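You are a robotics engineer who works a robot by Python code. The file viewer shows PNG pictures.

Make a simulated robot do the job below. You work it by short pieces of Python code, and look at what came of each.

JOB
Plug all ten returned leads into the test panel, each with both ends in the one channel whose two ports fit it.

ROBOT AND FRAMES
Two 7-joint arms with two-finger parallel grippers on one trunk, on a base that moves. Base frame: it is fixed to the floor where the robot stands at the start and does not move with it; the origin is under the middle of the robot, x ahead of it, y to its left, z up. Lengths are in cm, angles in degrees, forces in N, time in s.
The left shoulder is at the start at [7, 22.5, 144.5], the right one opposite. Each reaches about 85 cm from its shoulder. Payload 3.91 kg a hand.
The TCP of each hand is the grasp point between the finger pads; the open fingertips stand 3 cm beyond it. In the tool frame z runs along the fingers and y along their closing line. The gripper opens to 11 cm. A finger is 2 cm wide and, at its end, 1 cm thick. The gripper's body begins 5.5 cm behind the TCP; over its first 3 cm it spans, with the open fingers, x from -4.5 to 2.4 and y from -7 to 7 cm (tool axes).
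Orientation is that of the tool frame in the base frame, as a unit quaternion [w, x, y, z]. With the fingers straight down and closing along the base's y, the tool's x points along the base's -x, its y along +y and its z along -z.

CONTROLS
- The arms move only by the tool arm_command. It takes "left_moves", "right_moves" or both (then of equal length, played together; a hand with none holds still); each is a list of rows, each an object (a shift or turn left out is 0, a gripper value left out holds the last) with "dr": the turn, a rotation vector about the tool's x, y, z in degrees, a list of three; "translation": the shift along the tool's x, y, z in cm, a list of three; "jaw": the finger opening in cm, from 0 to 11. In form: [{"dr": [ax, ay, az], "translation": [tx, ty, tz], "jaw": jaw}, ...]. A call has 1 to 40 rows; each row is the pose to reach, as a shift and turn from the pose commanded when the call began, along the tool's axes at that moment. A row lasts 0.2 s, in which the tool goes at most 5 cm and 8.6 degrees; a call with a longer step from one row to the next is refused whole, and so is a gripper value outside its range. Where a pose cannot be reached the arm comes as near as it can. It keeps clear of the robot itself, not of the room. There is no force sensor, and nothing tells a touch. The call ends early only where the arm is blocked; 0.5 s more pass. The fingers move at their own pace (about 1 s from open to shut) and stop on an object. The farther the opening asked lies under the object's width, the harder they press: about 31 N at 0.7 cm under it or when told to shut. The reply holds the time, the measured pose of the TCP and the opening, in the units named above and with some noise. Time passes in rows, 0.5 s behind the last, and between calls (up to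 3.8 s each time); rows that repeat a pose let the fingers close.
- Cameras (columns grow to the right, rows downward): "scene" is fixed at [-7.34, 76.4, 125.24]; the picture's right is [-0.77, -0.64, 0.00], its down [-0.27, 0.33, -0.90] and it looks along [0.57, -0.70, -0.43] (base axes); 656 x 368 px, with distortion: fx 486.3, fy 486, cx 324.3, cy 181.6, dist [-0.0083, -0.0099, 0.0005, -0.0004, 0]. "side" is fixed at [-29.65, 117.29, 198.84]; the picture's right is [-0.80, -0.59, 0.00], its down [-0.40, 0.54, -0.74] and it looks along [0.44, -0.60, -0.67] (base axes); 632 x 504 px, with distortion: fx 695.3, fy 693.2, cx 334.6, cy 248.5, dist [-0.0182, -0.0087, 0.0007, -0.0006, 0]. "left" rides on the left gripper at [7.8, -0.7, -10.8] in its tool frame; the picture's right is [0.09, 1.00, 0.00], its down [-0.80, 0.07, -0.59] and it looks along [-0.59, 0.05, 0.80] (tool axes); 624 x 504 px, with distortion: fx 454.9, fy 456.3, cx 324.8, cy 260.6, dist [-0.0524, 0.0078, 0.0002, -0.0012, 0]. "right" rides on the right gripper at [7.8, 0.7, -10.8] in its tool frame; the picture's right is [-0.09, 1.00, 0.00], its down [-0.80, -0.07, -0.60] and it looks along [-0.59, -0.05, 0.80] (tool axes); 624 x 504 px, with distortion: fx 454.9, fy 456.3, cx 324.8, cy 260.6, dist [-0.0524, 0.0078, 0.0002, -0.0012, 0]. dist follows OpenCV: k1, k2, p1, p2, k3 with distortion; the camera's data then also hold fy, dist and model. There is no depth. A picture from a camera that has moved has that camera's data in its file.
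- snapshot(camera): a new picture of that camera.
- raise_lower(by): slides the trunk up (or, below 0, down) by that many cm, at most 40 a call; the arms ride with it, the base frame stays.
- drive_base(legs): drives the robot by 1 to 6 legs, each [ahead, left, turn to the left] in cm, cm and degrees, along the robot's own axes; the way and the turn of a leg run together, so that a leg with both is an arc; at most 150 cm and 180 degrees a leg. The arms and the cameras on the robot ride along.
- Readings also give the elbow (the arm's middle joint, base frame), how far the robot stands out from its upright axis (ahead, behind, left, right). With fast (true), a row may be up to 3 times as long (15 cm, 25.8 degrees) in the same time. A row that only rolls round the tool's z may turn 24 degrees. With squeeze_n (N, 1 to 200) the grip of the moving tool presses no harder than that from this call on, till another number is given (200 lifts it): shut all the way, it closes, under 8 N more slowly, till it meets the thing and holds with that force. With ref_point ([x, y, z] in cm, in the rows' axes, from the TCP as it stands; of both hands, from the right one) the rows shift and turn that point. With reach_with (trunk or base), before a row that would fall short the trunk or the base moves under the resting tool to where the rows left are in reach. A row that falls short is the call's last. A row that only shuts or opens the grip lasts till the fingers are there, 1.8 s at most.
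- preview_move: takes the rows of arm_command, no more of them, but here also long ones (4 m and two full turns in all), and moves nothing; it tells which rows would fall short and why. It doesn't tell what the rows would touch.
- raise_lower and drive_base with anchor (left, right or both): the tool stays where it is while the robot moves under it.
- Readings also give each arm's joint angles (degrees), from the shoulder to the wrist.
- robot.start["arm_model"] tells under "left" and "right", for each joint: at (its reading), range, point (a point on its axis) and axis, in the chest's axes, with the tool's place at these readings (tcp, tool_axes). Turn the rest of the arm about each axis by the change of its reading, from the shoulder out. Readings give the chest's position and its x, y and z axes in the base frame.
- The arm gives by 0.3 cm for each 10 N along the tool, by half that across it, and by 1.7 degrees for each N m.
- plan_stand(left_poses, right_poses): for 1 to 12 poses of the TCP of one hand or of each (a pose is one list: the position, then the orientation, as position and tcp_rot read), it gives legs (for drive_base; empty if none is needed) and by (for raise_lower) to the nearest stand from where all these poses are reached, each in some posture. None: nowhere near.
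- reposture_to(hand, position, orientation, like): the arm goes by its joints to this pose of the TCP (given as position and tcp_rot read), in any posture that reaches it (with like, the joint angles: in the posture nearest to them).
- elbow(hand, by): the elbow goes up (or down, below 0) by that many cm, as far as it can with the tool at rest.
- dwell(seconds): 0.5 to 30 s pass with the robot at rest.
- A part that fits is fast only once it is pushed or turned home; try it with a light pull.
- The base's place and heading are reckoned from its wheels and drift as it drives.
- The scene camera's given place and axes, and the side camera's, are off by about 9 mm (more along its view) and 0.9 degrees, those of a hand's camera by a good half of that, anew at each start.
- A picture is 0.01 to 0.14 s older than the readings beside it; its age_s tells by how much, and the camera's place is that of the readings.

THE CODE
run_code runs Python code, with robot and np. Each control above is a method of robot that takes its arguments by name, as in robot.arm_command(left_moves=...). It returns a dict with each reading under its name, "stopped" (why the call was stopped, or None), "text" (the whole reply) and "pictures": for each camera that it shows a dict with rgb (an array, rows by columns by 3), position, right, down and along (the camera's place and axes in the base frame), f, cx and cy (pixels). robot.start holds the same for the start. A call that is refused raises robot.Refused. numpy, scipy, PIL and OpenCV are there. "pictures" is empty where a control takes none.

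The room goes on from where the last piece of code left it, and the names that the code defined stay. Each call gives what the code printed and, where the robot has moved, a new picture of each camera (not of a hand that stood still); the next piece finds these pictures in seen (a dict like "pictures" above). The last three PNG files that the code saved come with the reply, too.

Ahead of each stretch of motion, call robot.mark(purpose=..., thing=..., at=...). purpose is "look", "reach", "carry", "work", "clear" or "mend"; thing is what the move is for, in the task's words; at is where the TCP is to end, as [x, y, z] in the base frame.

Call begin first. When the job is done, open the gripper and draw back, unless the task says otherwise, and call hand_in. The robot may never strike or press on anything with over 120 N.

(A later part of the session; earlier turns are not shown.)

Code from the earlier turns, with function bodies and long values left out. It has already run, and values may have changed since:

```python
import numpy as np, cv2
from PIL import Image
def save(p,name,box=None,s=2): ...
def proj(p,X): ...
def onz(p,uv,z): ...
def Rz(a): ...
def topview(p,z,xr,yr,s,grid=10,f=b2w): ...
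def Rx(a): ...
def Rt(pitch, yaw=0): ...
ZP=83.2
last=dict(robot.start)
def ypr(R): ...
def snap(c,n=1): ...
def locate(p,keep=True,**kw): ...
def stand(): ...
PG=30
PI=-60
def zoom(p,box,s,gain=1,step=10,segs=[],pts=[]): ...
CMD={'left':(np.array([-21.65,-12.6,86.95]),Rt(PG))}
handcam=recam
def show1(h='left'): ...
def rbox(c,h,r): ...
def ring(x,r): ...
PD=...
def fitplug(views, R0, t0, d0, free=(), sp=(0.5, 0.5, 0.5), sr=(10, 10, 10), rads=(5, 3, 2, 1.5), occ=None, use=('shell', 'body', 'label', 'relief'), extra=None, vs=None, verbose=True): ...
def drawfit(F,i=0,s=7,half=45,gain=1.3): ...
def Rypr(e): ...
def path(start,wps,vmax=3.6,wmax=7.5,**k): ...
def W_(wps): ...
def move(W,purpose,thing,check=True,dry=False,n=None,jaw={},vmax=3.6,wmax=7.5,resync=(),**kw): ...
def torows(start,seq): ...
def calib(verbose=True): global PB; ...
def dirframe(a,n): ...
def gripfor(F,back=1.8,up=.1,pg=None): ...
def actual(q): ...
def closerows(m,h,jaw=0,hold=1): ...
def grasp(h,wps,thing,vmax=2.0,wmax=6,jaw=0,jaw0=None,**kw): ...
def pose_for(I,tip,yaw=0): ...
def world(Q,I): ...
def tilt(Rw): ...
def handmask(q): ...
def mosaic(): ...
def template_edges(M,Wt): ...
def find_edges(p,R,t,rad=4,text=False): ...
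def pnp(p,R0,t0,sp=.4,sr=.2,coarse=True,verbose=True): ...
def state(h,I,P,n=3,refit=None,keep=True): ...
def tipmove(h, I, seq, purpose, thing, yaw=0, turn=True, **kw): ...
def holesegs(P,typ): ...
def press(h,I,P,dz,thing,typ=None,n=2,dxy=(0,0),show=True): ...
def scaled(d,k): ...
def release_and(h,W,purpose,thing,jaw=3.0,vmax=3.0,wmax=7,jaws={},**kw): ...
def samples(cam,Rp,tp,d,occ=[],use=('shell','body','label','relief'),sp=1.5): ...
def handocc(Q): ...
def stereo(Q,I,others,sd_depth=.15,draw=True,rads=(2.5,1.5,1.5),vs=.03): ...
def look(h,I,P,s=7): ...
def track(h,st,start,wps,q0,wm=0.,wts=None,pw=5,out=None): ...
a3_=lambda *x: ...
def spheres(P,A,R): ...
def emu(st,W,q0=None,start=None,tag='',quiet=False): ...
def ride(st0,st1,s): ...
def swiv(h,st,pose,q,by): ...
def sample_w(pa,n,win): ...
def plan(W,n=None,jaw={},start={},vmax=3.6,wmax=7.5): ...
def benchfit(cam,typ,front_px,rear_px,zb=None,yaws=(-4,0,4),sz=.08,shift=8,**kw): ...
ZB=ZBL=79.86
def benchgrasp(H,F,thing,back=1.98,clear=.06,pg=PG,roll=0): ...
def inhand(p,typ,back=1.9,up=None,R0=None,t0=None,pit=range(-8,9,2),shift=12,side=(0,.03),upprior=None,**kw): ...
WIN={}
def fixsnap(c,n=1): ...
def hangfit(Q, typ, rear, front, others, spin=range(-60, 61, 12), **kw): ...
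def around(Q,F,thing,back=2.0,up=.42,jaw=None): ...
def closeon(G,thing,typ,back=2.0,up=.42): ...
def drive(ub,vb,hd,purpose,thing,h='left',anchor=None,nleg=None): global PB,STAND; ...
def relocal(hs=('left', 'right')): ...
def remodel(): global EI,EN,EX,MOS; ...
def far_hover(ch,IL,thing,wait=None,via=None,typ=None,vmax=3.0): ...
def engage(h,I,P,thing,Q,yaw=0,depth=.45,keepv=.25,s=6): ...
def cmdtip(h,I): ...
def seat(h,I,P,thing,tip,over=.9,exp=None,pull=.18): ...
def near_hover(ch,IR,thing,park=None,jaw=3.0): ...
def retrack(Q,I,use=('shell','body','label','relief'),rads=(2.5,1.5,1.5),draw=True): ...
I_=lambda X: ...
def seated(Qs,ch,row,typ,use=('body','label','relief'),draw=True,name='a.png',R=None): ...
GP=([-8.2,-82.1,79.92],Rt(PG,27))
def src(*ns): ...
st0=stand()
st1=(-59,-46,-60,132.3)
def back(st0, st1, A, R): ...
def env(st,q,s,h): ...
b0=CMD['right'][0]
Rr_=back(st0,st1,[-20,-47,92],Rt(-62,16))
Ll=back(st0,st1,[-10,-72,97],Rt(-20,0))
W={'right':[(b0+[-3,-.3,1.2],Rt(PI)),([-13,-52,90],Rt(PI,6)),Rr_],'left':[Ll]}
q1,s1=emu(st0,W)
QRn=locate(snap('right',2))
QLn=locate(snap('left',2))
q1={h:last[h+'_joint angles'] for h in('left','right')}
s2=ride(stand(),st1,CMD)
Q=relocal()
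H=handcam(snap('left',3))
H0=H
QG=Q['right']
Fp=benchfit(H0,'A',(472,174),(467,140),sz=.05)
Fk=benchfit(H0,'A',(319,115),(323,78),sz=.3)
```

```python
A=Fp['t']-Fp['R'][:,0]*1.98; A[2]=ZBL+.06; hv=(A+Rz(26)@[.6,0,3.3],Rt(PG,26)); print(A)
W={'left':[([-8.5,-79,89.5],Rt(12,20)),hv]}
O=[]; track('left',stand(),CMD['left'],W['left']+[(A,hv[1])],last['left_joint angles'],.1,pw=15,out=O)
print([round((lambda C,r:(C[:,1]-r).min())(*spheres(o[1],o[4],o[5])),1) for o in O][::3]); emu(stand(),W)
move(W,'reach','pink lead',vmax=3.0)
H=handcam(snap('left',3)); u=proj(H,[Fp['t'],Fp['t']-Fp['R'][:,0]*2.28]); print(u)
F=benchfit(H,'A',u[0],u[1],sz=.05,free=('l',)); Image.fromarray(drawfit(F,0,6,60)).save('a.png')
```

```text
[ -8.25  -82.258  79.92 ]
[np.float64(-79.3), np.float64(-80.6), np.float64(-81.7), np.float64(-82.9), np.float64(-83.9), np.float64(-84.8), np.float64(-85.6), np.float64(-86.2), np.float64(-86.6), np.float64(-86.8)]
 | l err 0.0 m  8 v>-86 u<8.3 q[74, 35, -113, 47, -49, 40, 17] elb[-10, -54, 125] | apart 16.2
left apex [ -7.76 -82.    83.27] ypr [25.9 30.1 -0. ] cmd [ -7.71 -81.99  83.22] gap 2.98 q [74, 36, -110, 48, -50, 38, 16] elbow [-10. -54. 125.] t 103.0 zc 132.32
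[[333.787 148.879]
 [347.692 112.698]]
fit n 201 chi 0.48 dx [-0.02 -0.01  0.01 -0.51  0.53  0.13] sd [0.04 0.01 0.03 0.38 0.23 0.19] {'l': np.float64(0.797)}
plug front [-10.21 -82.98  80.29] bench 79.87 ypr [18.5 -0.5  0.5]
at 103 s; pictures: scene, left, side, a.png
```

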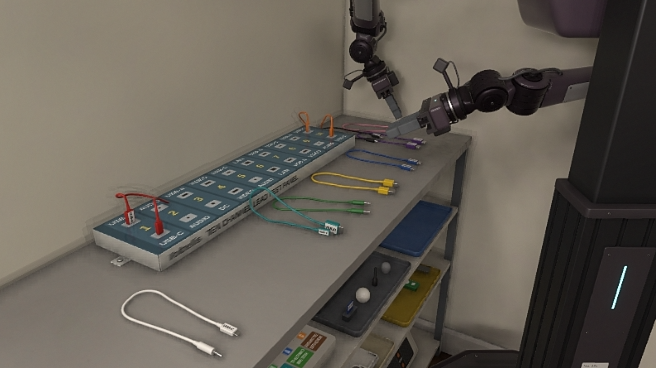

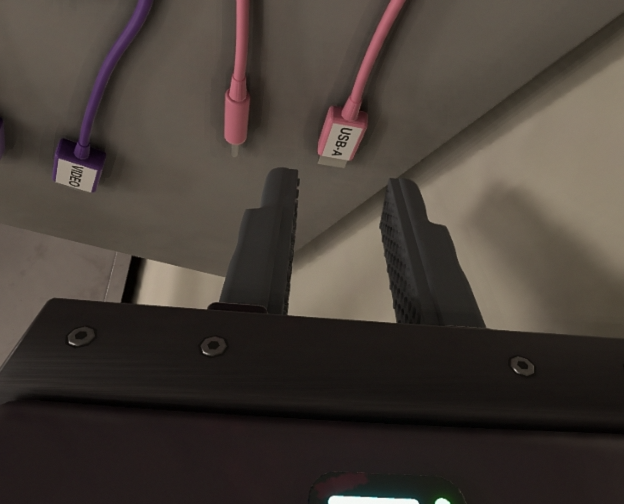

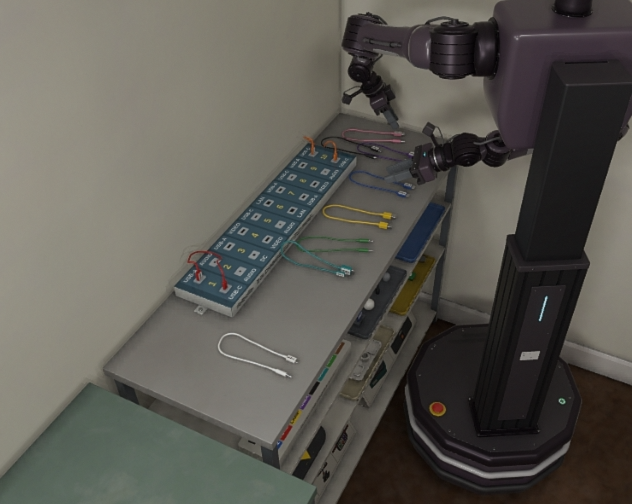

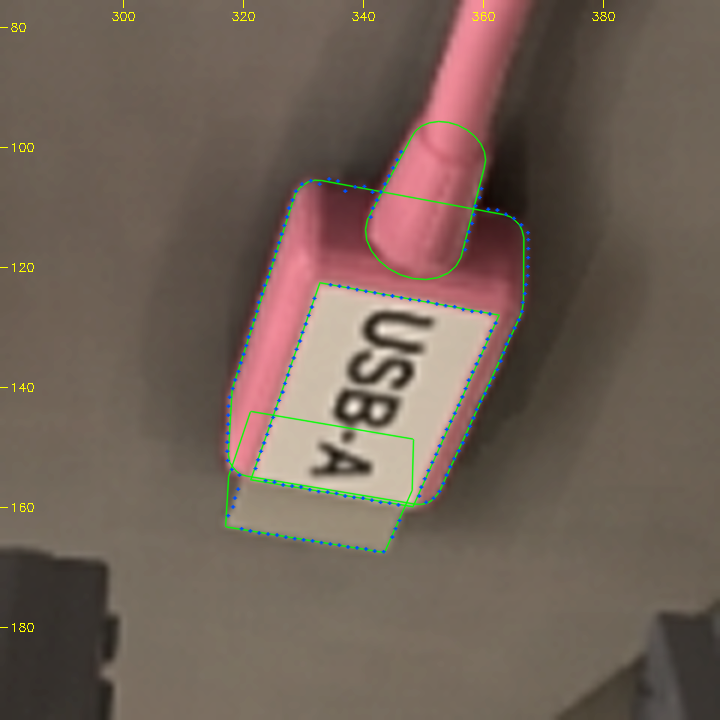

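```python
H1=H; FP=F
Image.fromarray(np.hstack([zoom(H1,(200,65,280,175),7,1.4,20),zoom(H1,(40,110,120,220),7,1.4,20)])).save('a.png')
Image.fromarray(np.hstack([zoom(QG,(15,235,115,330),7,1.6,20),zoom(H0,(235,50,285,145),7,1.8,20)])).save('b.png')
Image.fromarray(zoom(H0,(295,220,365,305),9,1.5,20)).save('c.png')
```

```text
at 103 s; pictures: a.png, b.png, c.png
```

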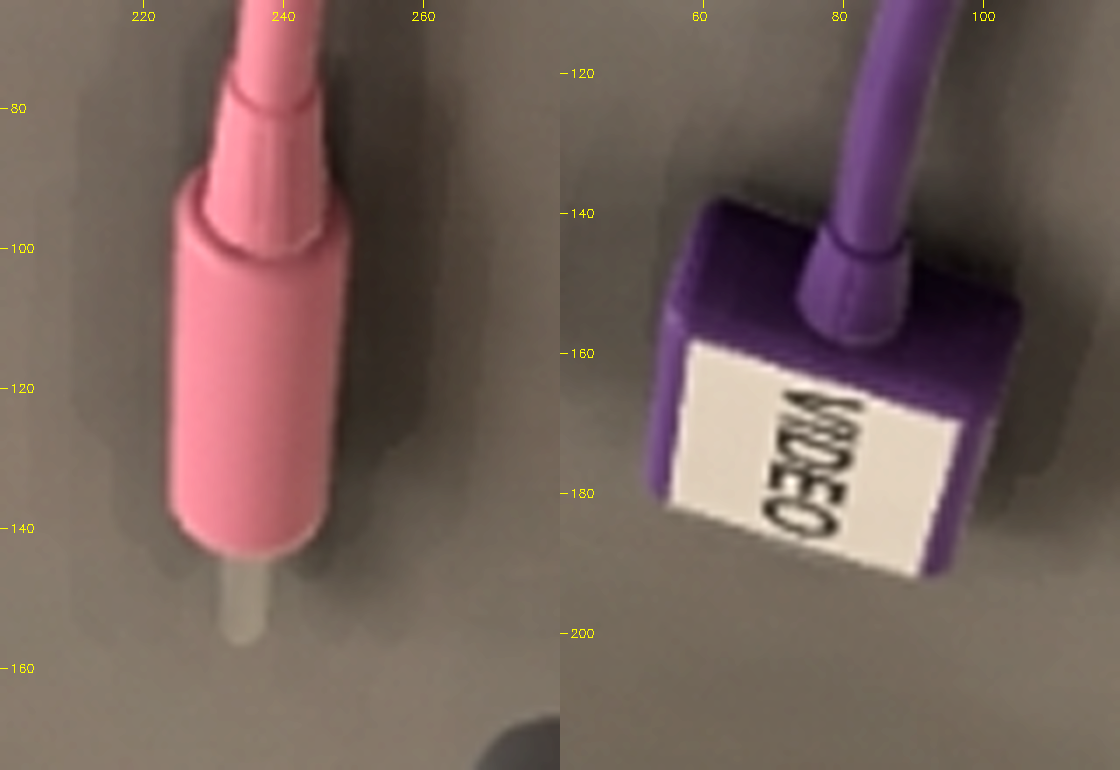

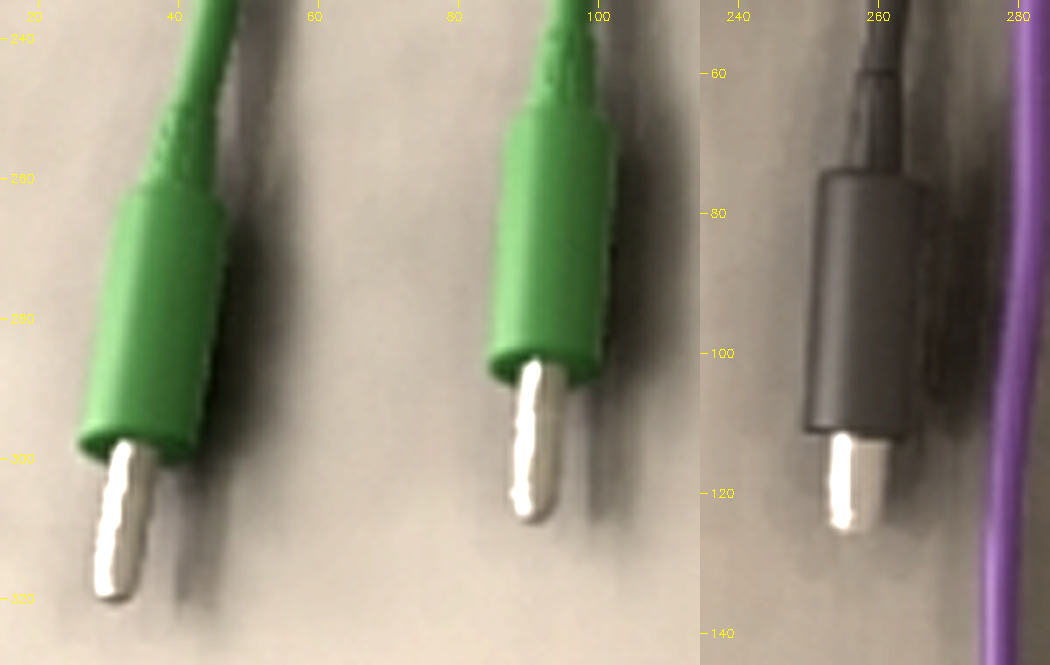

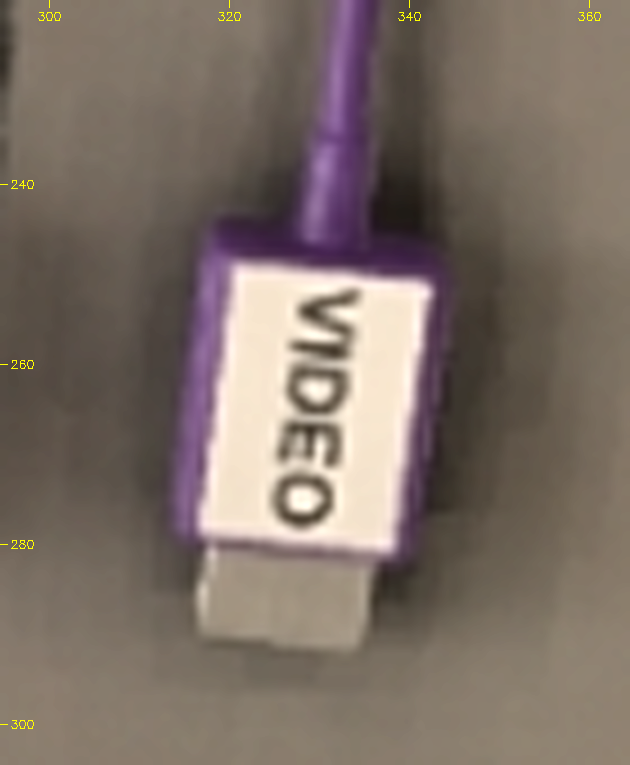

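```python
def parts(d):
    P={}; lt=d.get('lt',0); tp=d.get('tp',0)
    if d.get('round'):
        P['shell']=np.r_[ring(0,d['w']/2),ring(d['l']-lt,d['w']/2),ring(d['l'],d['w']/2-tp)]
        P['body']=np.r_[ring(0,d['W']/2-d['r']),ring(-d['r'],d['W']/2),ring(-d['L']+d['r'],d['W']/2),ring(-d['L'],d['W']/2-d['r'])]
    else:
        P['shell']=rbox([(d['l']-lt)/2,0,0],[(d['l']-lt)/2,d['w']/2,d['t']/2],d['rs'])
        if lt: P['shell']=np.r_[P['shell'],[[d['l'],a*(d['w']/2-tp),b*(d['t']/2-tp)] for a in(-1,1) for b in(-1,1)]]
        P['body']=rbox([-d['L']/2,0,0],[d['L']/2,d['W']/2,d['T']/2],d['r'])
        if d.get('wl'): P['label']=np.array([[-d['e']-k*d['ll'],s*d['wl']/2,d['T']/2+.01] for k,s in((0,-1),(0,1),(1,1),(1,-1))])
    P['relief']=np.r_[ring(-d['L'],d['r0']),ring(-d['L']-d['lr'],d['r1'])]
    return P
def dimfit(V,typ,px,free,d=None,sz=.03,**kw):
    if d: PD[typ]=d
    F=benchfit(V[0],typ,*px,sz=.05,shift=4)
    for it in range(2): F=fitplug(V,F['R'],F['t'],F['d'],free=free,vs=.08 if len(V)>1 else None,sr=(1,2,4),rads=(3,2,1.5),extra=lambda R,t,d:[(t[2]-R[2,0]*d['L']/2-d.get('T',d['W'])/2-ZBL)/sz],**kw)
    return F
PD0={k:dict(v) for k,v in PD.items()}
FA=dimfit([H1,H0],'At',((333.8,149),(347.7,112.7)),('l','tp','lt'),dict(PD['A'],l=.95,lt=.2,tp=.06))
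FU=dimfit([H1],'AU',((234.5,138),(237.5,95)),('L','W','l','r0','r1'),dict(round=True,L=2.3,W=.9,r=.04,w=.35,l=1.35,lt=.2,tp=.06,r0=.32,r1=.24,lr=.79))
FG=dimfit([QG],'AUg',((92,101+200),(95,265)),('L','W','l'),dict(FU['d']))
FG2=dimfit([QG],'AUg',((34,298),(39,263)),('L','W','l'),dict(FU['d']))
FV=dimfit([H0,H1],'V',((327,281),(331,248)),('L','W','T','wl','ll','l'),dict(PD['A'],L=2.4,W=2.,T=1.05,wl=1.6,ll=2.25,w=1.4,t=.45,l=.9,lt=.2,tp=.06))
FD=dimfit([H0],'DC',((257,112),(259,74)),('L','W','l'),dict(FU['d'],L=2.5,W=1.05,w=.55,l=.95))
Image.fromarray(np.hstack([drawfit(FA,0,6,35),drawfit(FA,1,6,35),drawfit(FU,0,5,42)])).save('a.png')
Image.fromarray(np.hstack([drawfit(FG,0,6,35),drawfit(FG2,0,6,35),drawfit(FD,0,6,35,2)])).save('b.png')
Image.fromarray(np.hstack([drawfit(FV,0,7,40),drawfit(FV,1,7,40)])).save('c.png')
```

```text
fit n 199 chi 0.86 dx [ 0.06 -0.02  0.03 -0.82 -0.86 -0.31] sd [0.04 0.01 0.03 0.44 0.24 0.19] {}
plug front [-10.11 -82.94  80.3 ] bench 79.89 ypr [18.1  0.9  0.8]
fit n 333 chi 0.64 dx [ 0.04 -0.03 -0.03  0.11  1.46  0.41] sd [0.06 0.06 0.03 0.35 0.23 0.17] {'l': np.float64(0.945), 'tp': np.float64(0.105), 'lt': np.float64(0.207)}
fit n 331 chi 0.63 dx [-0.   -0.   -0.    0.01  0.02 -0.  ] sd [0.06 0.06 0.03 0.35 0.23 0.17] {'l': np.float64(0.945), 'tp': np.float64(0.103), 'lt': np.float64(0.23)}
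fit n 115 chi 0.58 dx [0.04 0.02 0.02 0.05 0.17 0.41] sd [0.06 0.01 0.04 0.99 0.72 0.21] {}
plug front [-11.64 -79.05  80.33] bench 79.88 ypr [18.4 -0.2 -0. ]
fit n 116 chi 0.44 dx [ 0.04 -0.   -0.02 -0.01 -0.15 -0.01] sd [0.05 0.01 0.04 0.99 1.58 0.23] {'L': np.float64(2.397), 'W': np.float64(0.901), 'l': np.float64(1.283), 'r0': np.float64(0.309), 'r1': np.float64(0.256)}
fit n 116 chi 0.41 dx [ 0.    0.   -0.    0.01  0.02  0.  ] sd [0.05 0.01 0.04 1.   1.58 0.23] {'L': np.float64(2.412), 'W': np.float64(0.901), 'l': np.float64(1.275), 'r0': np.float64(0.315), 'r1': np.float64(0.246)}
fit n 78 chi 0.66 dx [0.01 0.08 0.   0.   0.23 4.4 ] sd [0.04 0.03 0.05 1.   0.98 0.88] {}
plug front [-22.48 -33.58  80.31] bench 79.86 ypr [22.  -0.2 -0. ]
fit n 84 chi 0.75 dx [ 0.16  0.05 -0.   -0.01  0.51  1.25] sd [0.04 0.03 0.05 1.   1.85 1.2 ] {'L': np.float64(2.541), 'W': np.float64(0.939), 'l': np.float64(1.275)}
fit n 79 chi 0.62 dx [ 0.    0.01 -0.   -0.    0.22  0.19] sd [0.04 0.03 0.05 1.   1.85 1.19] {'L': np.float64(2.623), 'W': np.float64(0.946), 'l': np.float64(1.275)}
fit n 88 chi 0.92 dx [-0.06 -0.09  0.01  0.    0.   -1.91] sd [0.03 0.04 0.05 1.   0.96 0.88] {}
plug front [-23.12 -29.76  80.32] bench 79.87 ypr [15.6 -0.  -0. ]
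fit n 97 chi 0.94 dx [ 0.09  0.08  0.07 -0.05 -0.16 -0.71] sd [0.03 0.04 0.05 1.   1.79 1.46] {'L': np.float64(2.459), 'W': np.float64(1.057), 'l': np.float64(1.237)}
fit n 97 chi 0.98 dx [ 0.1   0.03  0.03  0.05  0.09 -1.55] sd [0.03 0.04 0.05 1.   1.67 1.4 ] {'L': np.float64(2.498), 'W': np.float64(1.12), 'l': np.float64(1.115)}
fit n 121 chi 0.60 dx [-0.01 -0.    0.03 -0.12 -2.02 -1.08] sd [0.02 0.01 0.05 0.67 0.75 0.32] {}
plug front [-18.95 -73.41  80.41] bench 79.89 ypr [-1.9  2.   0.1]
fit n 280 chi 0.56 dx [-0.03  0.06  0.02  0.04  2.12  0.23] sd [0.08 0.06 0.04 0.34 0.34 0.2 ] {'L': np.float64(2.305), 'W': np.float64(1.974), 'T': np.float64(1.149), 'wl': np.float64(1.591), 'll': np.float64(2.31), 'l': np.float64(0.938)}
fit n 298 chi 0.56 dx [-0.08 -0.    0.05 -0.06  0.37  0.06] sd [0.08 0.06 0.03 0.32 0.31 0.2 ] {'L': np.float64(2.096), 'W': np.float64(1.968), 'T': np.float64(1.276), 'wl': np.float64(1.583), 'll': np.float64(2.317), 'l': np.float64(0.943)}
fit n 78 chi 0.77 dx [ 0.02 -0.03 -0.01  0.   -0.04 -0.03] sd [0.02 0.01 0.05 1.   0.99 0.44] {}
plug front [ -7.62 -67.54  80.38] bench 79.85 ypr [ 0.3  0.  -0. ]
fit n 84 chi 0.52 dx [-0.    0.02  0.03  0.06 -0.14  0.18] sd [0.02 0.02 0.05 1.   1.86 0.5 ] {'L': np.float64(2.387), 'W': np.float64(1.098), 'l': np.float64(0.841)}
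fit n 84 chi 0.50 dx [ 0.   -0.    0.    0.05 -0.22 -0.11] sd [0.02 0.02 0.05 1.   1.87 0.51] {'L': np.float64(2.383), 'W': np.float64(1.095), 'l': np.float64(0.838)}
at 103 s; pictures: a.png, b.png, c.png
```

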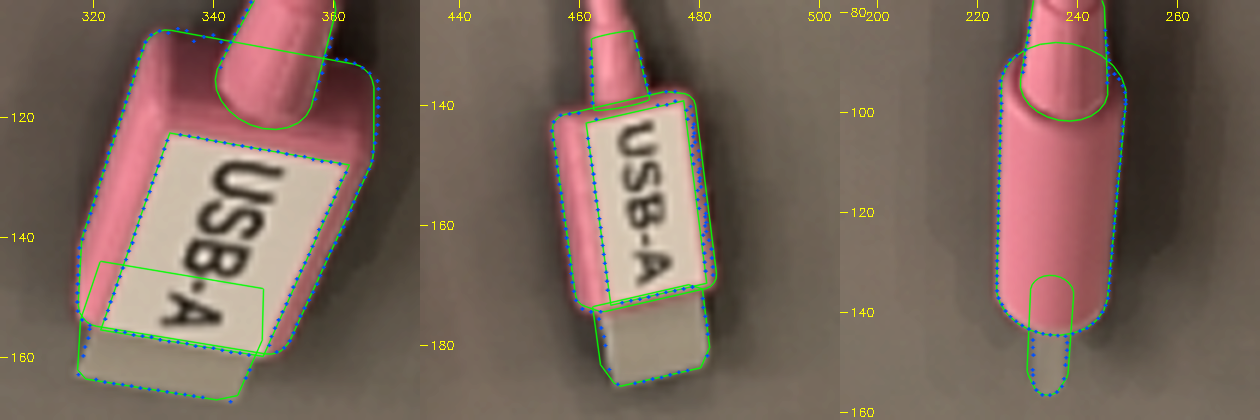

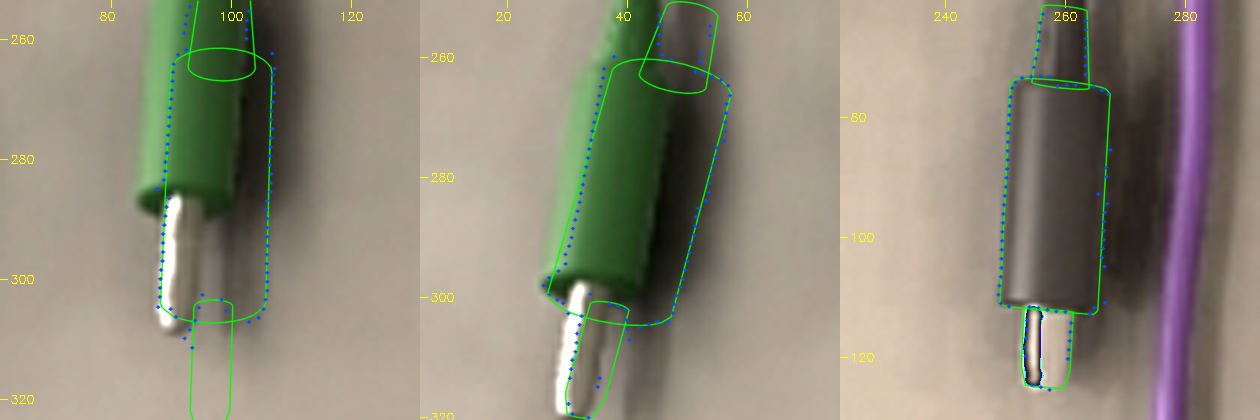

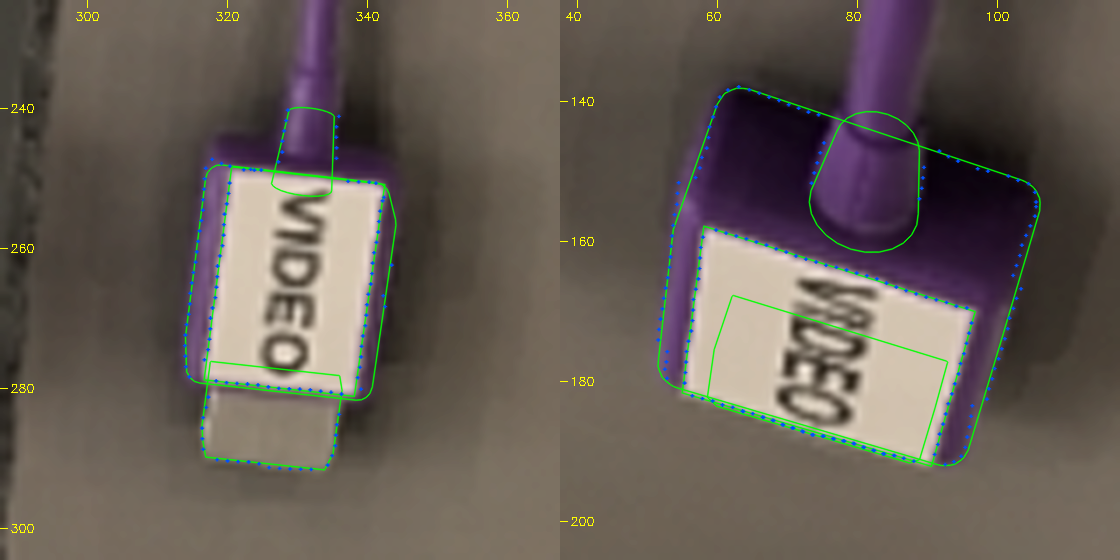

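```python
PD['A']=dict(PD0['A'],l=.95,lt=.22,tp=.1); PD['Ab']=dict(PD['A'],wl=0)
PD['AU']=dict(round=True,L=2.4,W=.9,r=.04,w=.35,l=1.36,lt=.22,tp=.08,r0=.317,r1=.24,lr=.79)
PD['DC']=dict(PD['AU'],L=2.39,W=1.09,w=.55,l=.88,tp=.1)
PD['V']=dict(PD['A'],L=2.49,W=1.96,T=1.05,wl=1.59,ll=2.31,w=1.39,l=.95)
FV=dimfit([H0,H1],'V',((327,281),(331,248)),('T','l'))
FG=dimfit([QG],'AU',((92,282),(95,250)),('l',)); 
Image.fromarray(np.hstack([drawfit(FV,0,6,35),drawfit(FV,1,6,35),drawfit(FG,0,6,35)])).save('c.png')
def benchgrasp(H,F,thing,back=1.98,clear=.06,pg=PG,roll=0,yaw=None):
    d=F['d']; a=F['R'][:,0]; y0=np.degrees(np.arctan2(-a[1],-a[0])); A=F['t']-a*back; A[2]=F['t'][2]-d.get('T',d['W'])/2+clear
    if yaw is not None: c=F['t']-a*d['L']/2; A=c+Rz(yaw-y0)@(A-c)
    R=Rz(y0 if yaw is None else yaw)@Rx(roll)@Rt(pg); CMD['left']=actual(H); c=CMD['left'][0]; mid=A+(c-A)*[.15,.15,.45]
    grasp('left',[(mid,R),(A,R)],thing,vmax=1.3)
F=benchfit(H1,'A',(333.8,149),(347.7,112.7),sz=.05)
benchgrasp(H1,F,'pink lead',yaw=25.5)
pL=snap('left',3); IL=inhand(pL,'A',back=1.98,upprior=(PD['A']['T']/2-.06,.04)); Image.fromarray(drawfit(IL,0,6,45,1.5)).save('a.png')
```

```text
fit n 129 chi 0.51 dx [ 0.02  0.    0.02 -0.52  0.03 -0.91] sd [0.02 0.01 0.05 0.67 0.61 0.31] {}
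plug front [-18.94 -73.4   80.4 ] bench 79.88 ypr [-1.7 -0.   0.5]
fit n 296 chi 0.57 dx [-0.05  0.06  0.05  0.37  0.12  0.07] sd [0.07 0.06 0.03 0.34 0.18 0.19] {'T': np.float64(1.205), 'l': np.float64(0.972)}
fit n 292 chi 0.55 dx [ 0.05  0.   -0.06 -0.08 -0.09 -0.09] sd [0.07 0.06 0.03 0.35 0.19 0.2 ] {'T': np.float64(1.045), 'l': np.float64(0.95)}
fit n 90 chi 0.81 dx [-0.03 -0.04  0.01  0.    0.29 -0.63] sd [0.04 0.03 0.05 1.   0.94 0.77] {}
plug front [-21.47 -33.12  80.32] bench 79.87 ypr [20.6 -0.3  0. ]
fit n 95 chi 0.94 dx [-0.01 -0.02 -0.02 -0.01  0.53 -0.73] sd [0.04 0.03 0.05 1.   1.69 1.11] {'l': np.float64(1.454)}
fit n 94 chi 0.94 dx [-0.01 -0.   -0.01 -0.    0.51 -0.24] sd [0.04 0.03 0.05 1.   1.69 1.11] {'l': np.float64(1.463)}
fit n 197 chi 0.49 dx [-0.03 -0.02  0.02 -0.51  0.64  0.1 ] sd [0.04 0.01 0.03 0.38 0.19 0.19] {}
plug front [-10.2  -82.97  80.29] bench 79.88 ypr [18.5 -0.6  0.5]
left apex [ -8.44 -82.41  79.91] ypr [25.4 30.2 -0.1] cmd [ -8.36 -82.25  79.94] gap 1.43 q [70, 32, -112, 41, -47, 40, 15] elbow [-12. -55. 123.] t 104.9 zc 132.32
fit n 114 chi 0.55 dx [ 0.08  0.   -0.06 -0.54  0.21  0.19] sd [0.05 0.01 0.03 0.48 0.17 0.24] {}
in hand: front/side/up [2.098 0.007 0.351] rot [-0.54  0.21  0.19] tip [3.048 0.011 0.348] coarse 0.126 (0, 0, 0)
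at 105 s; pictures: scene, left, side, c.png, a.png
```

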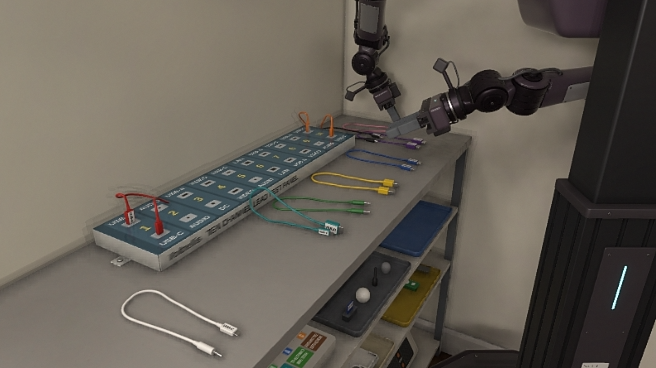

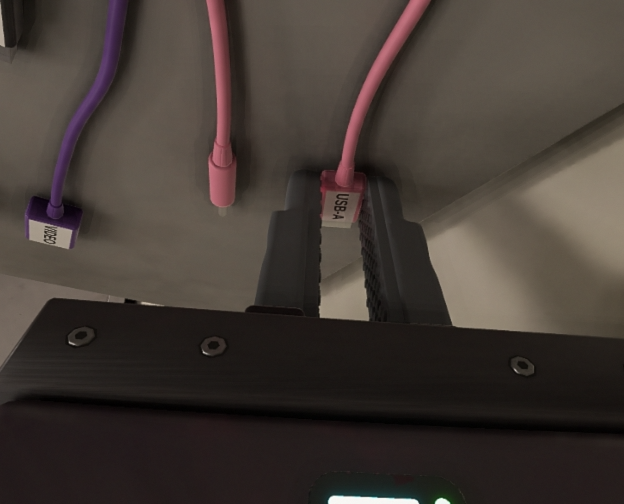

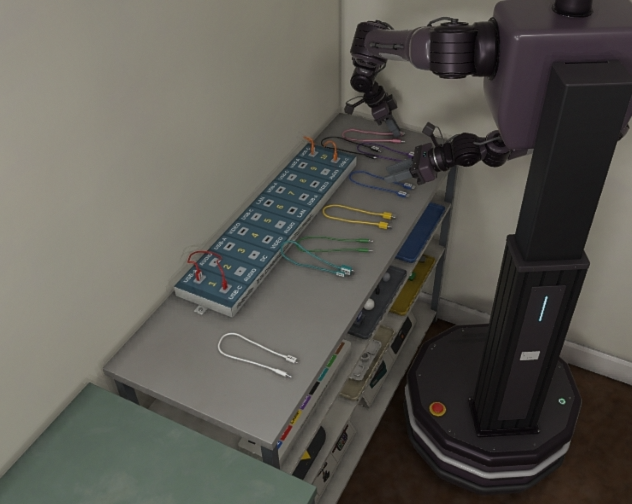

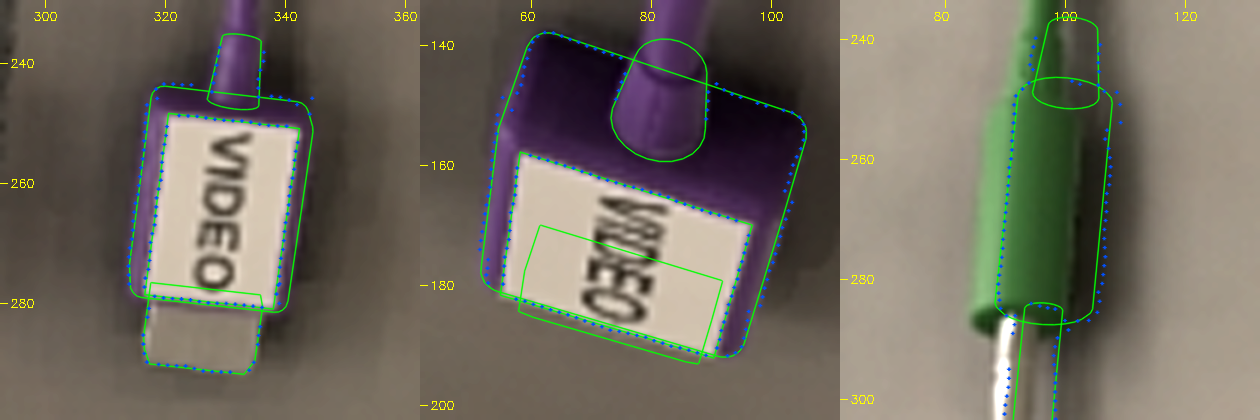

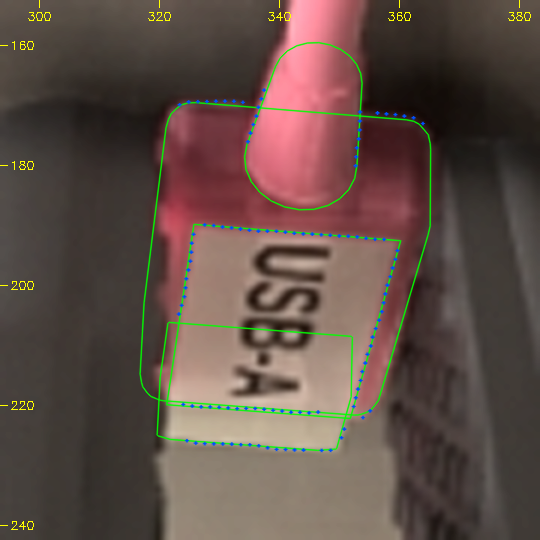

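```python
def hang_right(HL,yr,side=2.2):
    A,R=HL; y=ypr(R)[0]; fr=A+Rz(y)@[3.7,side,-29.5]; Rr=Rt(PI,yr); G=fr+[0,0,2.0]-Rz(yr)@[-.42,0,0]
    return (G+Rz(yr)@[-6.5,0,2.2],Rt(-58,yr)),(G,Rr)
def insposes(ch,l=.95):
    v=-6.4*(ch-1); return ([7.2+.35,v,ZP+2.1],Rt(PI)),([.42,v,ZP+2.1],Rt(PI))
def trial9(st2,hl,yr,ch=9,wait=(-5,-12,90.5),wy=0):
    stc=stand(); HL=(np.array(hl[:3],float),Rt(hl[4],hl[3])); Hc=back(stc,st2,*HL); a=CMD['left'][0]
    W={'left':[(a+[-.3,.6,5],Rt(26,22)),(a*.55+Hc[0]*.45+[0,-2,5],Rt(-5,ypr(Hc[1])[0]*.3+10)),Hc]}
    print(st2,hl,yr,'corner hang',Hc[0].round(1),ypr(Hc[1]).round()); q,s=emu(stc,W,tag='lift'); s=ride(stc,st2,s); hv,G=hang_right(HL,yr); print(' right now',s['right'][0].round(1),ypr(s['right'][1]).round(),'hover',hv[0].round(1))
    q,s=emu(st2,{'right':[hv,G]},q,s,'take'); far,near=insposes(ch); v=far[0][1]; wt=([wait[0],v+wait[1],wait[2]],Rt(PI,wy))
    q,s=emu(st2,{'left':[([-5,v+(hl[1]-v)*.3,104],Rt(-54,hl[3]*.35)),(np.array(far[0])+[-1.5,0,5],far[1]),far],'right':[((G[0]+wt[0])/2+[-2,-2,1.5],Rt(PI,(yr+wy)/2)),wt]},q,s,'far ')
    q,s=emu(st2,{'left':[([-3,v+9,91],Rt(-52,-8)),([-8,v+17,95],Rt(-35,-12))],'right':[near]},q,s,'near')
for st2,hl,yr in (((-59,-27,-35,132.3),(-16,-34,116.5,-10,-38),20),((-59,-30,-30,132.3),(-16,-36,116.5,-5,-38),25),((-59,-34,-25,132.3),(-16,-38,116.5,0,-38),25),((-59,-38,-35,132.3),(-16,-44,116.5,-10,-38),20)):
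    trial9(st2,hl,yr)
```

```text
(-59, -27, -35, 132.3) (-16, -34, 116.5, -10, -38) 20 corner hang [-22.8 -71.  116.4] [-35. -38.  -0.]
lift | l err 2.0 m  0 v>-87 u<7.7 q[145, 29, -118, 144, -80, 1, 44] elb[-17, -48, 154] | apart 14.4
 right now [-22.8 -11.4  91.8] [ 41. -62.  -0.] hover [-17.7 -34.6  91.2]
take | r err 0.0 m 22 v>-74 u<-10.6 q[35, 13, -91, 88, 9, -29, -136] elb[-55, -63, 108] | apart 10.0
far  | l err 1.5 m  0 v>-59 u<7.6 q[72, -5, -139, 41, -52, -41, 10] elb[-20, -32, 122] | r err 0.0 m 36 v>-78 u<-5.0 q[44, 28, -77, 76, -2, -18, -121] elb[-58, -71, 113] | apart -2.1
near | l err 0.0 m  9 v>-57 u<7.2 q[98, 43, -128, 123, -66, -46, 11] elb[-11, -10, 134] | r err 0.0 m 28 v>-77 u<0.4 q[42, 5, -82, 56, 7, -20, -124] elb[-50, -61, 110] | apart 1.3
(-59, -30, -30, 132.3) (-16, -36, 116.5, -5, -38) 25 corner hang [-24.6 -73.2 116.4] [-35. -38.   0.]
lift | l err 0.0 m  1 v>-87 u<7.7 q[144, 23, -116, 143, -79, 3, 46] elb[-19, -51, 155] | apart 14.4
 right now [-24.3 -11.3  91.8] [ 46. -62.  -0.] hover [-17.6 -36.7  91.2]
take | r err 0.0 m 22 v>-79 u<-10.5 q[37, 17, -91, 90, 7, -27, -134] elb[-53, -68, 109] | apart 10.0
far  | l err 0.0 m  2 v>-59 u<7.6 q[72, -7, -140, 44, -50, -42, 8] elb[-20, -32, 122] | r err 0.0 m 38 v>-82 u<-5.0 q[42, 33, -78, 83, 2, -23, -119] elb[-56, -75, 113] | apart -1.5
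near | l err 0.0 m  8 v>-57 u<7.2 q[100, 42, -130, 123, -61, -46, 5] elb[-13, -9, 135] | r err 0.0 m 32 v>-81 u<0.4 q[41, 9, -84, 62, 11, -25, -123] elb[-49, -65, 110] | apart 1.3
(-59, -34, -25, 132.3) (-16, -38, 116.5, 0, -38) 25 corner hang [-25.9 -74.4 116.4] [-35. -38.  -0.]
lift | l err 0.0 m  2 v>-87 u<7.7 q[143, 19, -115, 140, -78, 3, 47] elb[-20, -53, 155] | apart 14.4
 right now [-26.1 -12.3  91.8] [ 51. -62.  -0.] hover [-17.8 -38.4  91.2]
take | r err 0.0 m 22 v>-83 u<-10.7 q[36, 19, -92, 92, 13, -31, -134] elb[-50, -71, 109] | apart 10.1
far  | l err 0.0 m  3 v>-59 u<7.6 q[74, -6, -141, 49, -47, -44, 7] elb[-20, -32, 123] | r err 0.0 m 38 v>-86 u<-5.0 q[40, 36, -80, 89, 8, -29, -119] elb[-54, -79, 113] | apart -1.4
near | l err 0.0 m  7 v>-57 u<7.2 q[104, 42, -135, 125, -53, -45, -3] elb[-15, -9, 136] | r err 0.0 m 34 v>-86 u<0.4 q[40, 11, -85, 66, 16, -30, -122] elb[-47, -69, 109] | apart 1.3
(-59, -38, -35, 132.3) (-16, -44, 116.5, -10, -38) 20 corner hang [-22.4 -70.1 116.4] [-35. -38.  -0.]
lift | l err 3.1 m  0 v>-87 u<7.7 q[146, 31, -118, 144, -80, 1, 44] elb[-16, -47, 154] | apart 14.4
 right now [-22.8 -22.4  91.8] [ 41. -62.  -0.] hover [-17.7 -44.6  91.2]
take | r err 0.0 m 22 v>-85 u<-10.6 q[35, 12, -91, 87, 9, -30, -136] elb[-55, -73, 108] | apart 10.0
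far  | l err 2.8 m  0 v>-60 u<7.6 q[79, 12, -141, 70, -51, -53, 18] elb[-14, -36, 125] | r err 0.0 m 35 v>-86 u<-5.0 q[40, 20, -80, 82, 6, -30, -126] elb[-56, -78, 111] | apart -1.2
near | l err 2.3 m  0 v>-58 u<7.2 q[107, 77, -143, 135, -43, -54, -28] elb[-18, -4, 133] | r err 0.0 m 17 v>-85 u<0.4 q[38, -6, -87, 53, 14, -27, -127] elb[-48, -67, 109] | apart 1.3
at 105 s; pictures: none, as the robot has not moved
```

```python
for st2,hl,yr in (((-59,-28,-32,132.3),(-9,-36,116.5,-10,-42),20),((-59,-28,-32,132.3),(-8,-34,116.5,-5,-45),20),((-59,-28,-32,132.3),(-10,-37,116.5,-15,-45),15),((-59,-26,-30,132.3),(-9,-32,116.5,-10,-42),20)):
    trial9(st2,hl,yr,wait=(-5,-14,90.5))
```

```text
(-59, -28, -32, 132.3) (-9, -36, 116.5, -10, -42) 20 corner hang [-18.4 -77.  116.4] [-38. -42.   0.]
lift | l err 0.0 m  4 v>-88 u<7.7 q[139, 32, -124, 136, -78, -12, 29] elb[-15, -49, 152] | apart 14.4
 right now [-23.7 -10.5  91.8] [ 44. -62.  -0.] hover [-10.7 -36.6  91.2]
take | r err 0.0 m 22 v>-75 u<-3.6 q[39, 7, -86, 76, 3, -25, -132] elb[-50, -62, 109] | apart 9.9
far  | l err 0.0 m  5 v>-58 u<7.6 q[71, -7, -139, 40, -50, -41, 7] elb[-21, -31, 121] | r err 0.0 m 31 v>-80 u<-3.7 q[43, 32, -75, 79, -2, -18, -120] elb[-57, -73, 113] | apart -1.4
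near | l err 0.0 m  9 v>-57 u<7.2 q[98, 41, -128, 122, -64, -45, 9] elb[-12, -10, 135] | r err 0.0 m 31 v>-79 u<0.4 q[40, 8, -81, 60, 9, -22, -125] elb[-50, -63, 110] | apart 3.3
(-59, -28, -32, 132.3) (-8, -34, 116.5, -5, -45) 20 corner hang [-16.6 -75.7 116.4] [-33. -45.   0.]
lift | l err 0.0 m  3 v>-87 u<7.7 q[141, 29, -128, 137, -79, -13, 35] elb[-16, -50, 152] | apart 14.4
 right now [-23.7 -10.5  91.8] [ 44. -62.  -0.] hover [ -9.8 -34.2  91.2]
take | r err 0.0 m 22 v>-73 u<-2.7 q[38, 3, -86, 72, 3, -25, -133] elb[-49, -60, 109] | apart 9.9
far  | l err 0.0 m  4 v>-58 u<7.6 q[71, -7, -139, 40, -50, -41, 8] elb[-21, -31, 121] | r err 0.0 m 27 v>-79 u<-2.9 q[42, 32, -74, 79, -2, -18, -121] elb[-58, -72, 113] | apart -2.2
near | l err 0.0 m  9 v>-57 u<7.2 q[98, 40, -128, 122, -64, -45, 9] elb[-12, -10, 135] | r err 0.0 m 31 v>-79 u<0.4 q[40, 8, -80, 60, 9, -22, -126] elb[-50, -63, 110] | apart 3.3
(-59, -28, -32, 132.3) (-10, -37, 116.5, -15, -45) 15 corner hang [-19.8 -77.4 116.4] [-43. -45.   0.]
lift | l err 0.0 m  4 v>-88 u<7.7 q[139, 31, -124, 139, -77, -16, 29] elb[-15, -50, 152] | apart 14.4
 right now [-23.7 -10.5  91.8] [ 44. -62.  -0.] hover [-11.7 -37.4  91.2]
take | r err 0.0 m 22 v>-75 u<-4.7 q[38, 9, -87, 79, 8, -29, -132] elb[-51, -63, 109] | apart 9.8
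far  | l err 0.0 m  6 v>-58 u<7.6 q[71, -7, -139, 40, -50, -41, 7] elb[-21, -31, 121] | r err 0.0 m 33 v>-80 u<-4.8 q[43, 32, -75, 79, -2, -18, -120] elb[-57, -73, 113] | apart -1.8
near | l err 0.0 m  9 v>-57 u<7.2 q[98, 41, -128, 122, -64, -45, 9] elb[-12, -10, 135] | r err 0.0 m 31 v>-79 u<0.4 q[40, 8, -81, 60, 9, -22, -125] elb[-50, -63, 110] | apart 3.3
(-59, -26, -30, 132.3) (-9, -32, 116.5, -10, -42) 20 corner hang [-18.5 -76.7 116.4] [-40. -42.   0.]
lift | l err 0.0 m  4 v>-88 u<7.7 q[139, 34, -124, 138, -78, -13, 26] elb[-14, -48, 151] | apart 14.4
 right now [-24.3  -7.3  91.8] [ 46. -62.  -0.] hover [-10.7 -32.6  91.2]
take | r err 0.0 m 22 v>-72 u<-3.6 q[38, 7, -86, 76, 5, -27, -132] elb[-49, -60, 109] | apart 9.9
far  | l err 0.0 m  6 v>-58 u<7.6 q[66, -14, -138, 27, -47, -38, -1] elb[-24, -30, 119] | r err 0.0 m 31 v>-79 u<-3.7 q[42, 36, -74, 79, -2, -16, -119] elb[-57, -72, 114] | apart -2.3
near | l err 0.0 m 10 v>-57 u<7.2 q[96, 34, -124, 117, -66, -43, 10] elb[-12, -9, 134] | r err 0.0 m 36 v>-78 u<0.4 q[40, 13, -80, 62, 8, -21, -124] elb[-50, -63, 110] | apart 3.3
at 105 s; pictures: none, as the robot has not moved
```

```python
def emu(st,W,q0=None,start=None,tag='',quiet=False,prof=False):
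    q0=q0 or {h:last[h+'_joint angles'] for h in('left','right')}; start=start or CMD; O={}; q1=dict(q0); s1=dict(start)
    for h in('left','right'):
        O[h]=[]; w=W.get(h) or [start[h]]; q1[h],P=track(h,st,start[h],w,q0[h],.1,pw=15,out=O[h]); s1[h]=W_(w)[-1]
    txt=tag
    for h in W:
        Sx=[spheres(o[1],o[4],o[5]) for o in O[h]]; vm=[(C[:,1]-r).min() for C,r in Sx]; umax=max((C[:,0]+r).max() for C,r in Sx)
        txt+=' | %s err %.1f m %2.0f v>%.1f u<%.1f q%s elb%s'%(h[0],max(o[2] for o in O[h]),min(o[3] for o in O[h]),min(vm),umax,q1[h].round().astype(int).tolist(),O[h][-1][1][3].round().astype(int).tolist())
        if prof: print(h,np.round(vm[::3],1).tolist())
    dm=[]
    for x in np.linspace(0,1,21):
        fr={h:np.clip((x-WIN.get(h,(0,1))[0])/(WIN.get(h,(0,1))[1]-WIN.get(h,(0,1))[0]),0,1) for h in O}
        (C1,r1),(C2,r2)=[spheres(*[O[h][int(fr[h]*(len(O[h])-1))][k] for k in(1,4,5)]) for h in('left','right')]
        dm.append((np.linalg.norm(C1[:,None]-C2[None],axis=2)-r1[:,None]-r2[None]).min())
    if not quiet: print(txt,'| apart %.1f at %.2f'%(min(dm),np.argmin(dm)/20))
    return q1,s1
st2=(-59,-28,-32,132.3); HL=(np.array([-9,-34.5,116.5]),Rt(-42,-6)); Hc=back(stand(),st2,*HL); a=CMD['left'][0]; print(Hc[0],ypr(Hc[1]))
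W={'left':[(a+[-.2,1.2,5],Rt(27,23)),([-12,-77.5,100],Rt(2,5)),Hc]}
emu(stand(),W,prof=True); move(W,'carry','pink lead',dry=True,vmax=2.6,wmax=6)
```

```text
[-17.749 -75.668 116.4  ] [-33.846 -42.     -0.   ]
left [-86.7, -86.1, -85.6, -85.1, -84.5, -83.9, -83.3, -82.8, -82.4, -81.9, -81.2, -80.4, -79.6, -78.6, -78.0]
 | l err 0.0 m  2 v>-86.7 u<7.7 q[141, 30, -126, 137, -78, -10, 33] elb[-16, -49, 152] | apart 14.4 at 0.00
rows 19 every row is in reach
at 105 s; pictures: scene, side
```

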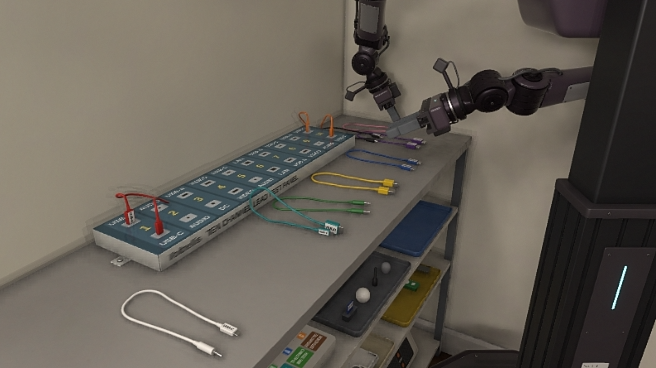

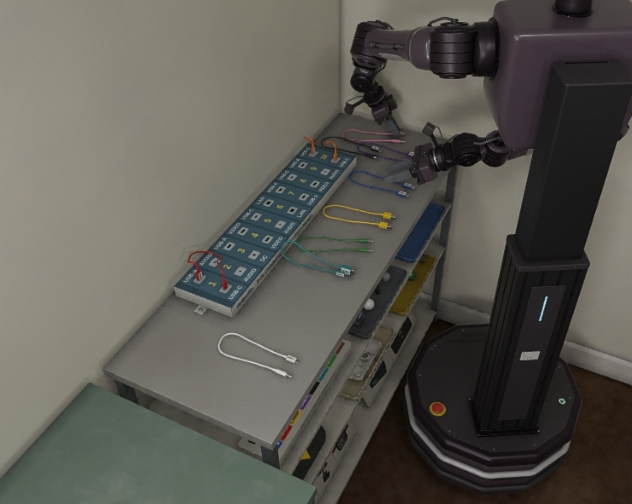

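```python
move(W,'carry','pink lead',vmax=2.6,wmax=6)
S1=fixsnap('scene'); save(S1,'a.png',(300,0,480,180),5)
```

```text
left apex [-17.78 -75.65 116.41] ypr [-33.5 -41.8  -0.1] cmd [-17.75 -75.67 116.4 ] gap 1.43 q [145, 28, -129, 138, -75, -8, 35] elbow [-17. -49. 154.] t 109.2 zc 132.44
at 109 s; pictures: scene, left, side, a.png
```

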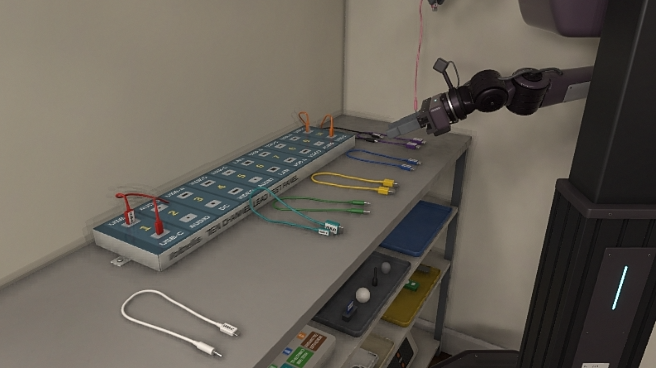

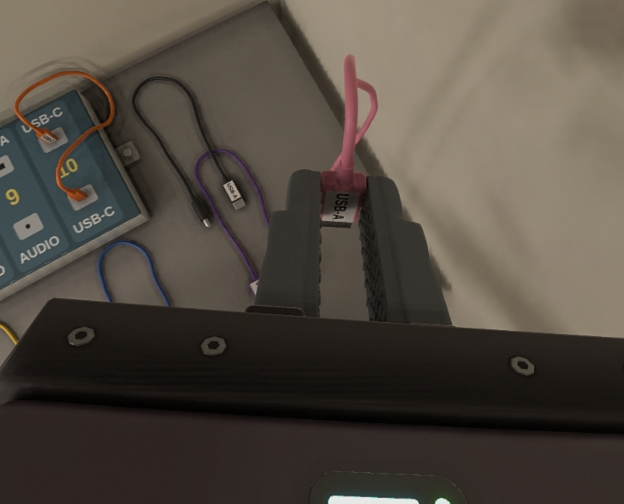

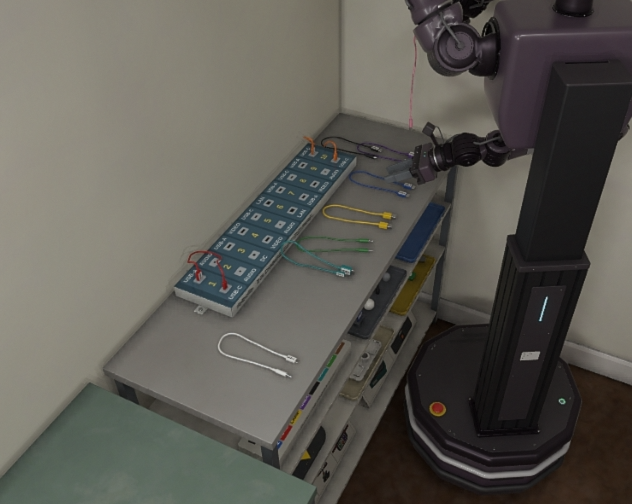

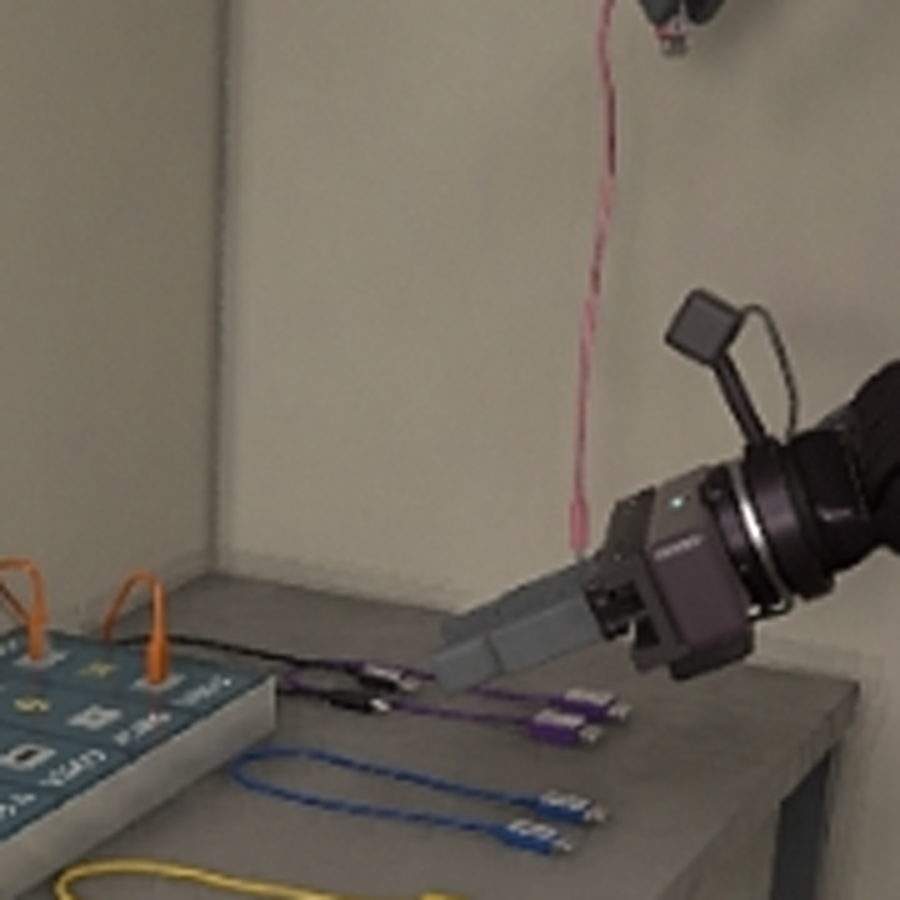

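```python
QK=locate(snap('left',2),sp=.6,sr=.5)
drive(-59,-28,-32,'carry','pink lead'); Q=relocal(); show1('left'); show1('right')
```

```text
pnp left n 105+0/105 rms 0.06 dx [-0.06  0.08 -0.03 -0.08 -0.04 -0.2 ] sd [0.17 0.2  0.16]
legs [[-7.2, 5.6, 13.9], [-5.7, 7.2, 13.9]] stand [-58.5 -28.  -31.6 132.2] t 113.8
pnp left n 482+0/482 rms 0.12 dx [ 0.01 -0.05 -0.04  0.03 -0.02 -0.1 ] sd [0.08 0.04 0.03]
pnp right n 56+0/56 rms 0.07 dx [-0.01  0.08 -0.02 -0.03 -0.18 -0.13] sd [0.2  0.44 0.26]
HE L [-0.01 -0.56 -0.49  0.2  -0.11 -0.28] R [ 0.14  0.02  0.08 -0.32 -0.01  0.25] finger [0.952 0.078] dz 0.12 stand [0.01 0.22 0.34] cost 49.4/208
stand [-58.5 -28.  -31.7 132.2]
left apex [ -8.47 -34.56 116.51] ypr [ -5.4 -41.9  -0.3] cmd [ -8.47 -34.56 116.51] gap 1.43 q [145, 28, -129, 138, -75, -8, 35] elbow [-20. -10. 154.] t 113.8 zc 132.35
right apex [-23.37 -10.46  91.61] ypr [ 44.7 -62.   -0.6] cmd [-23.37 -10.46  91.61] gap 3.18 q [25, 1, -100, 92, 10, -31, -152] elbow [-53. -56. 105.] t 113.8 zc 132.35
at 115 s; pictures: scene, right, left, side
```

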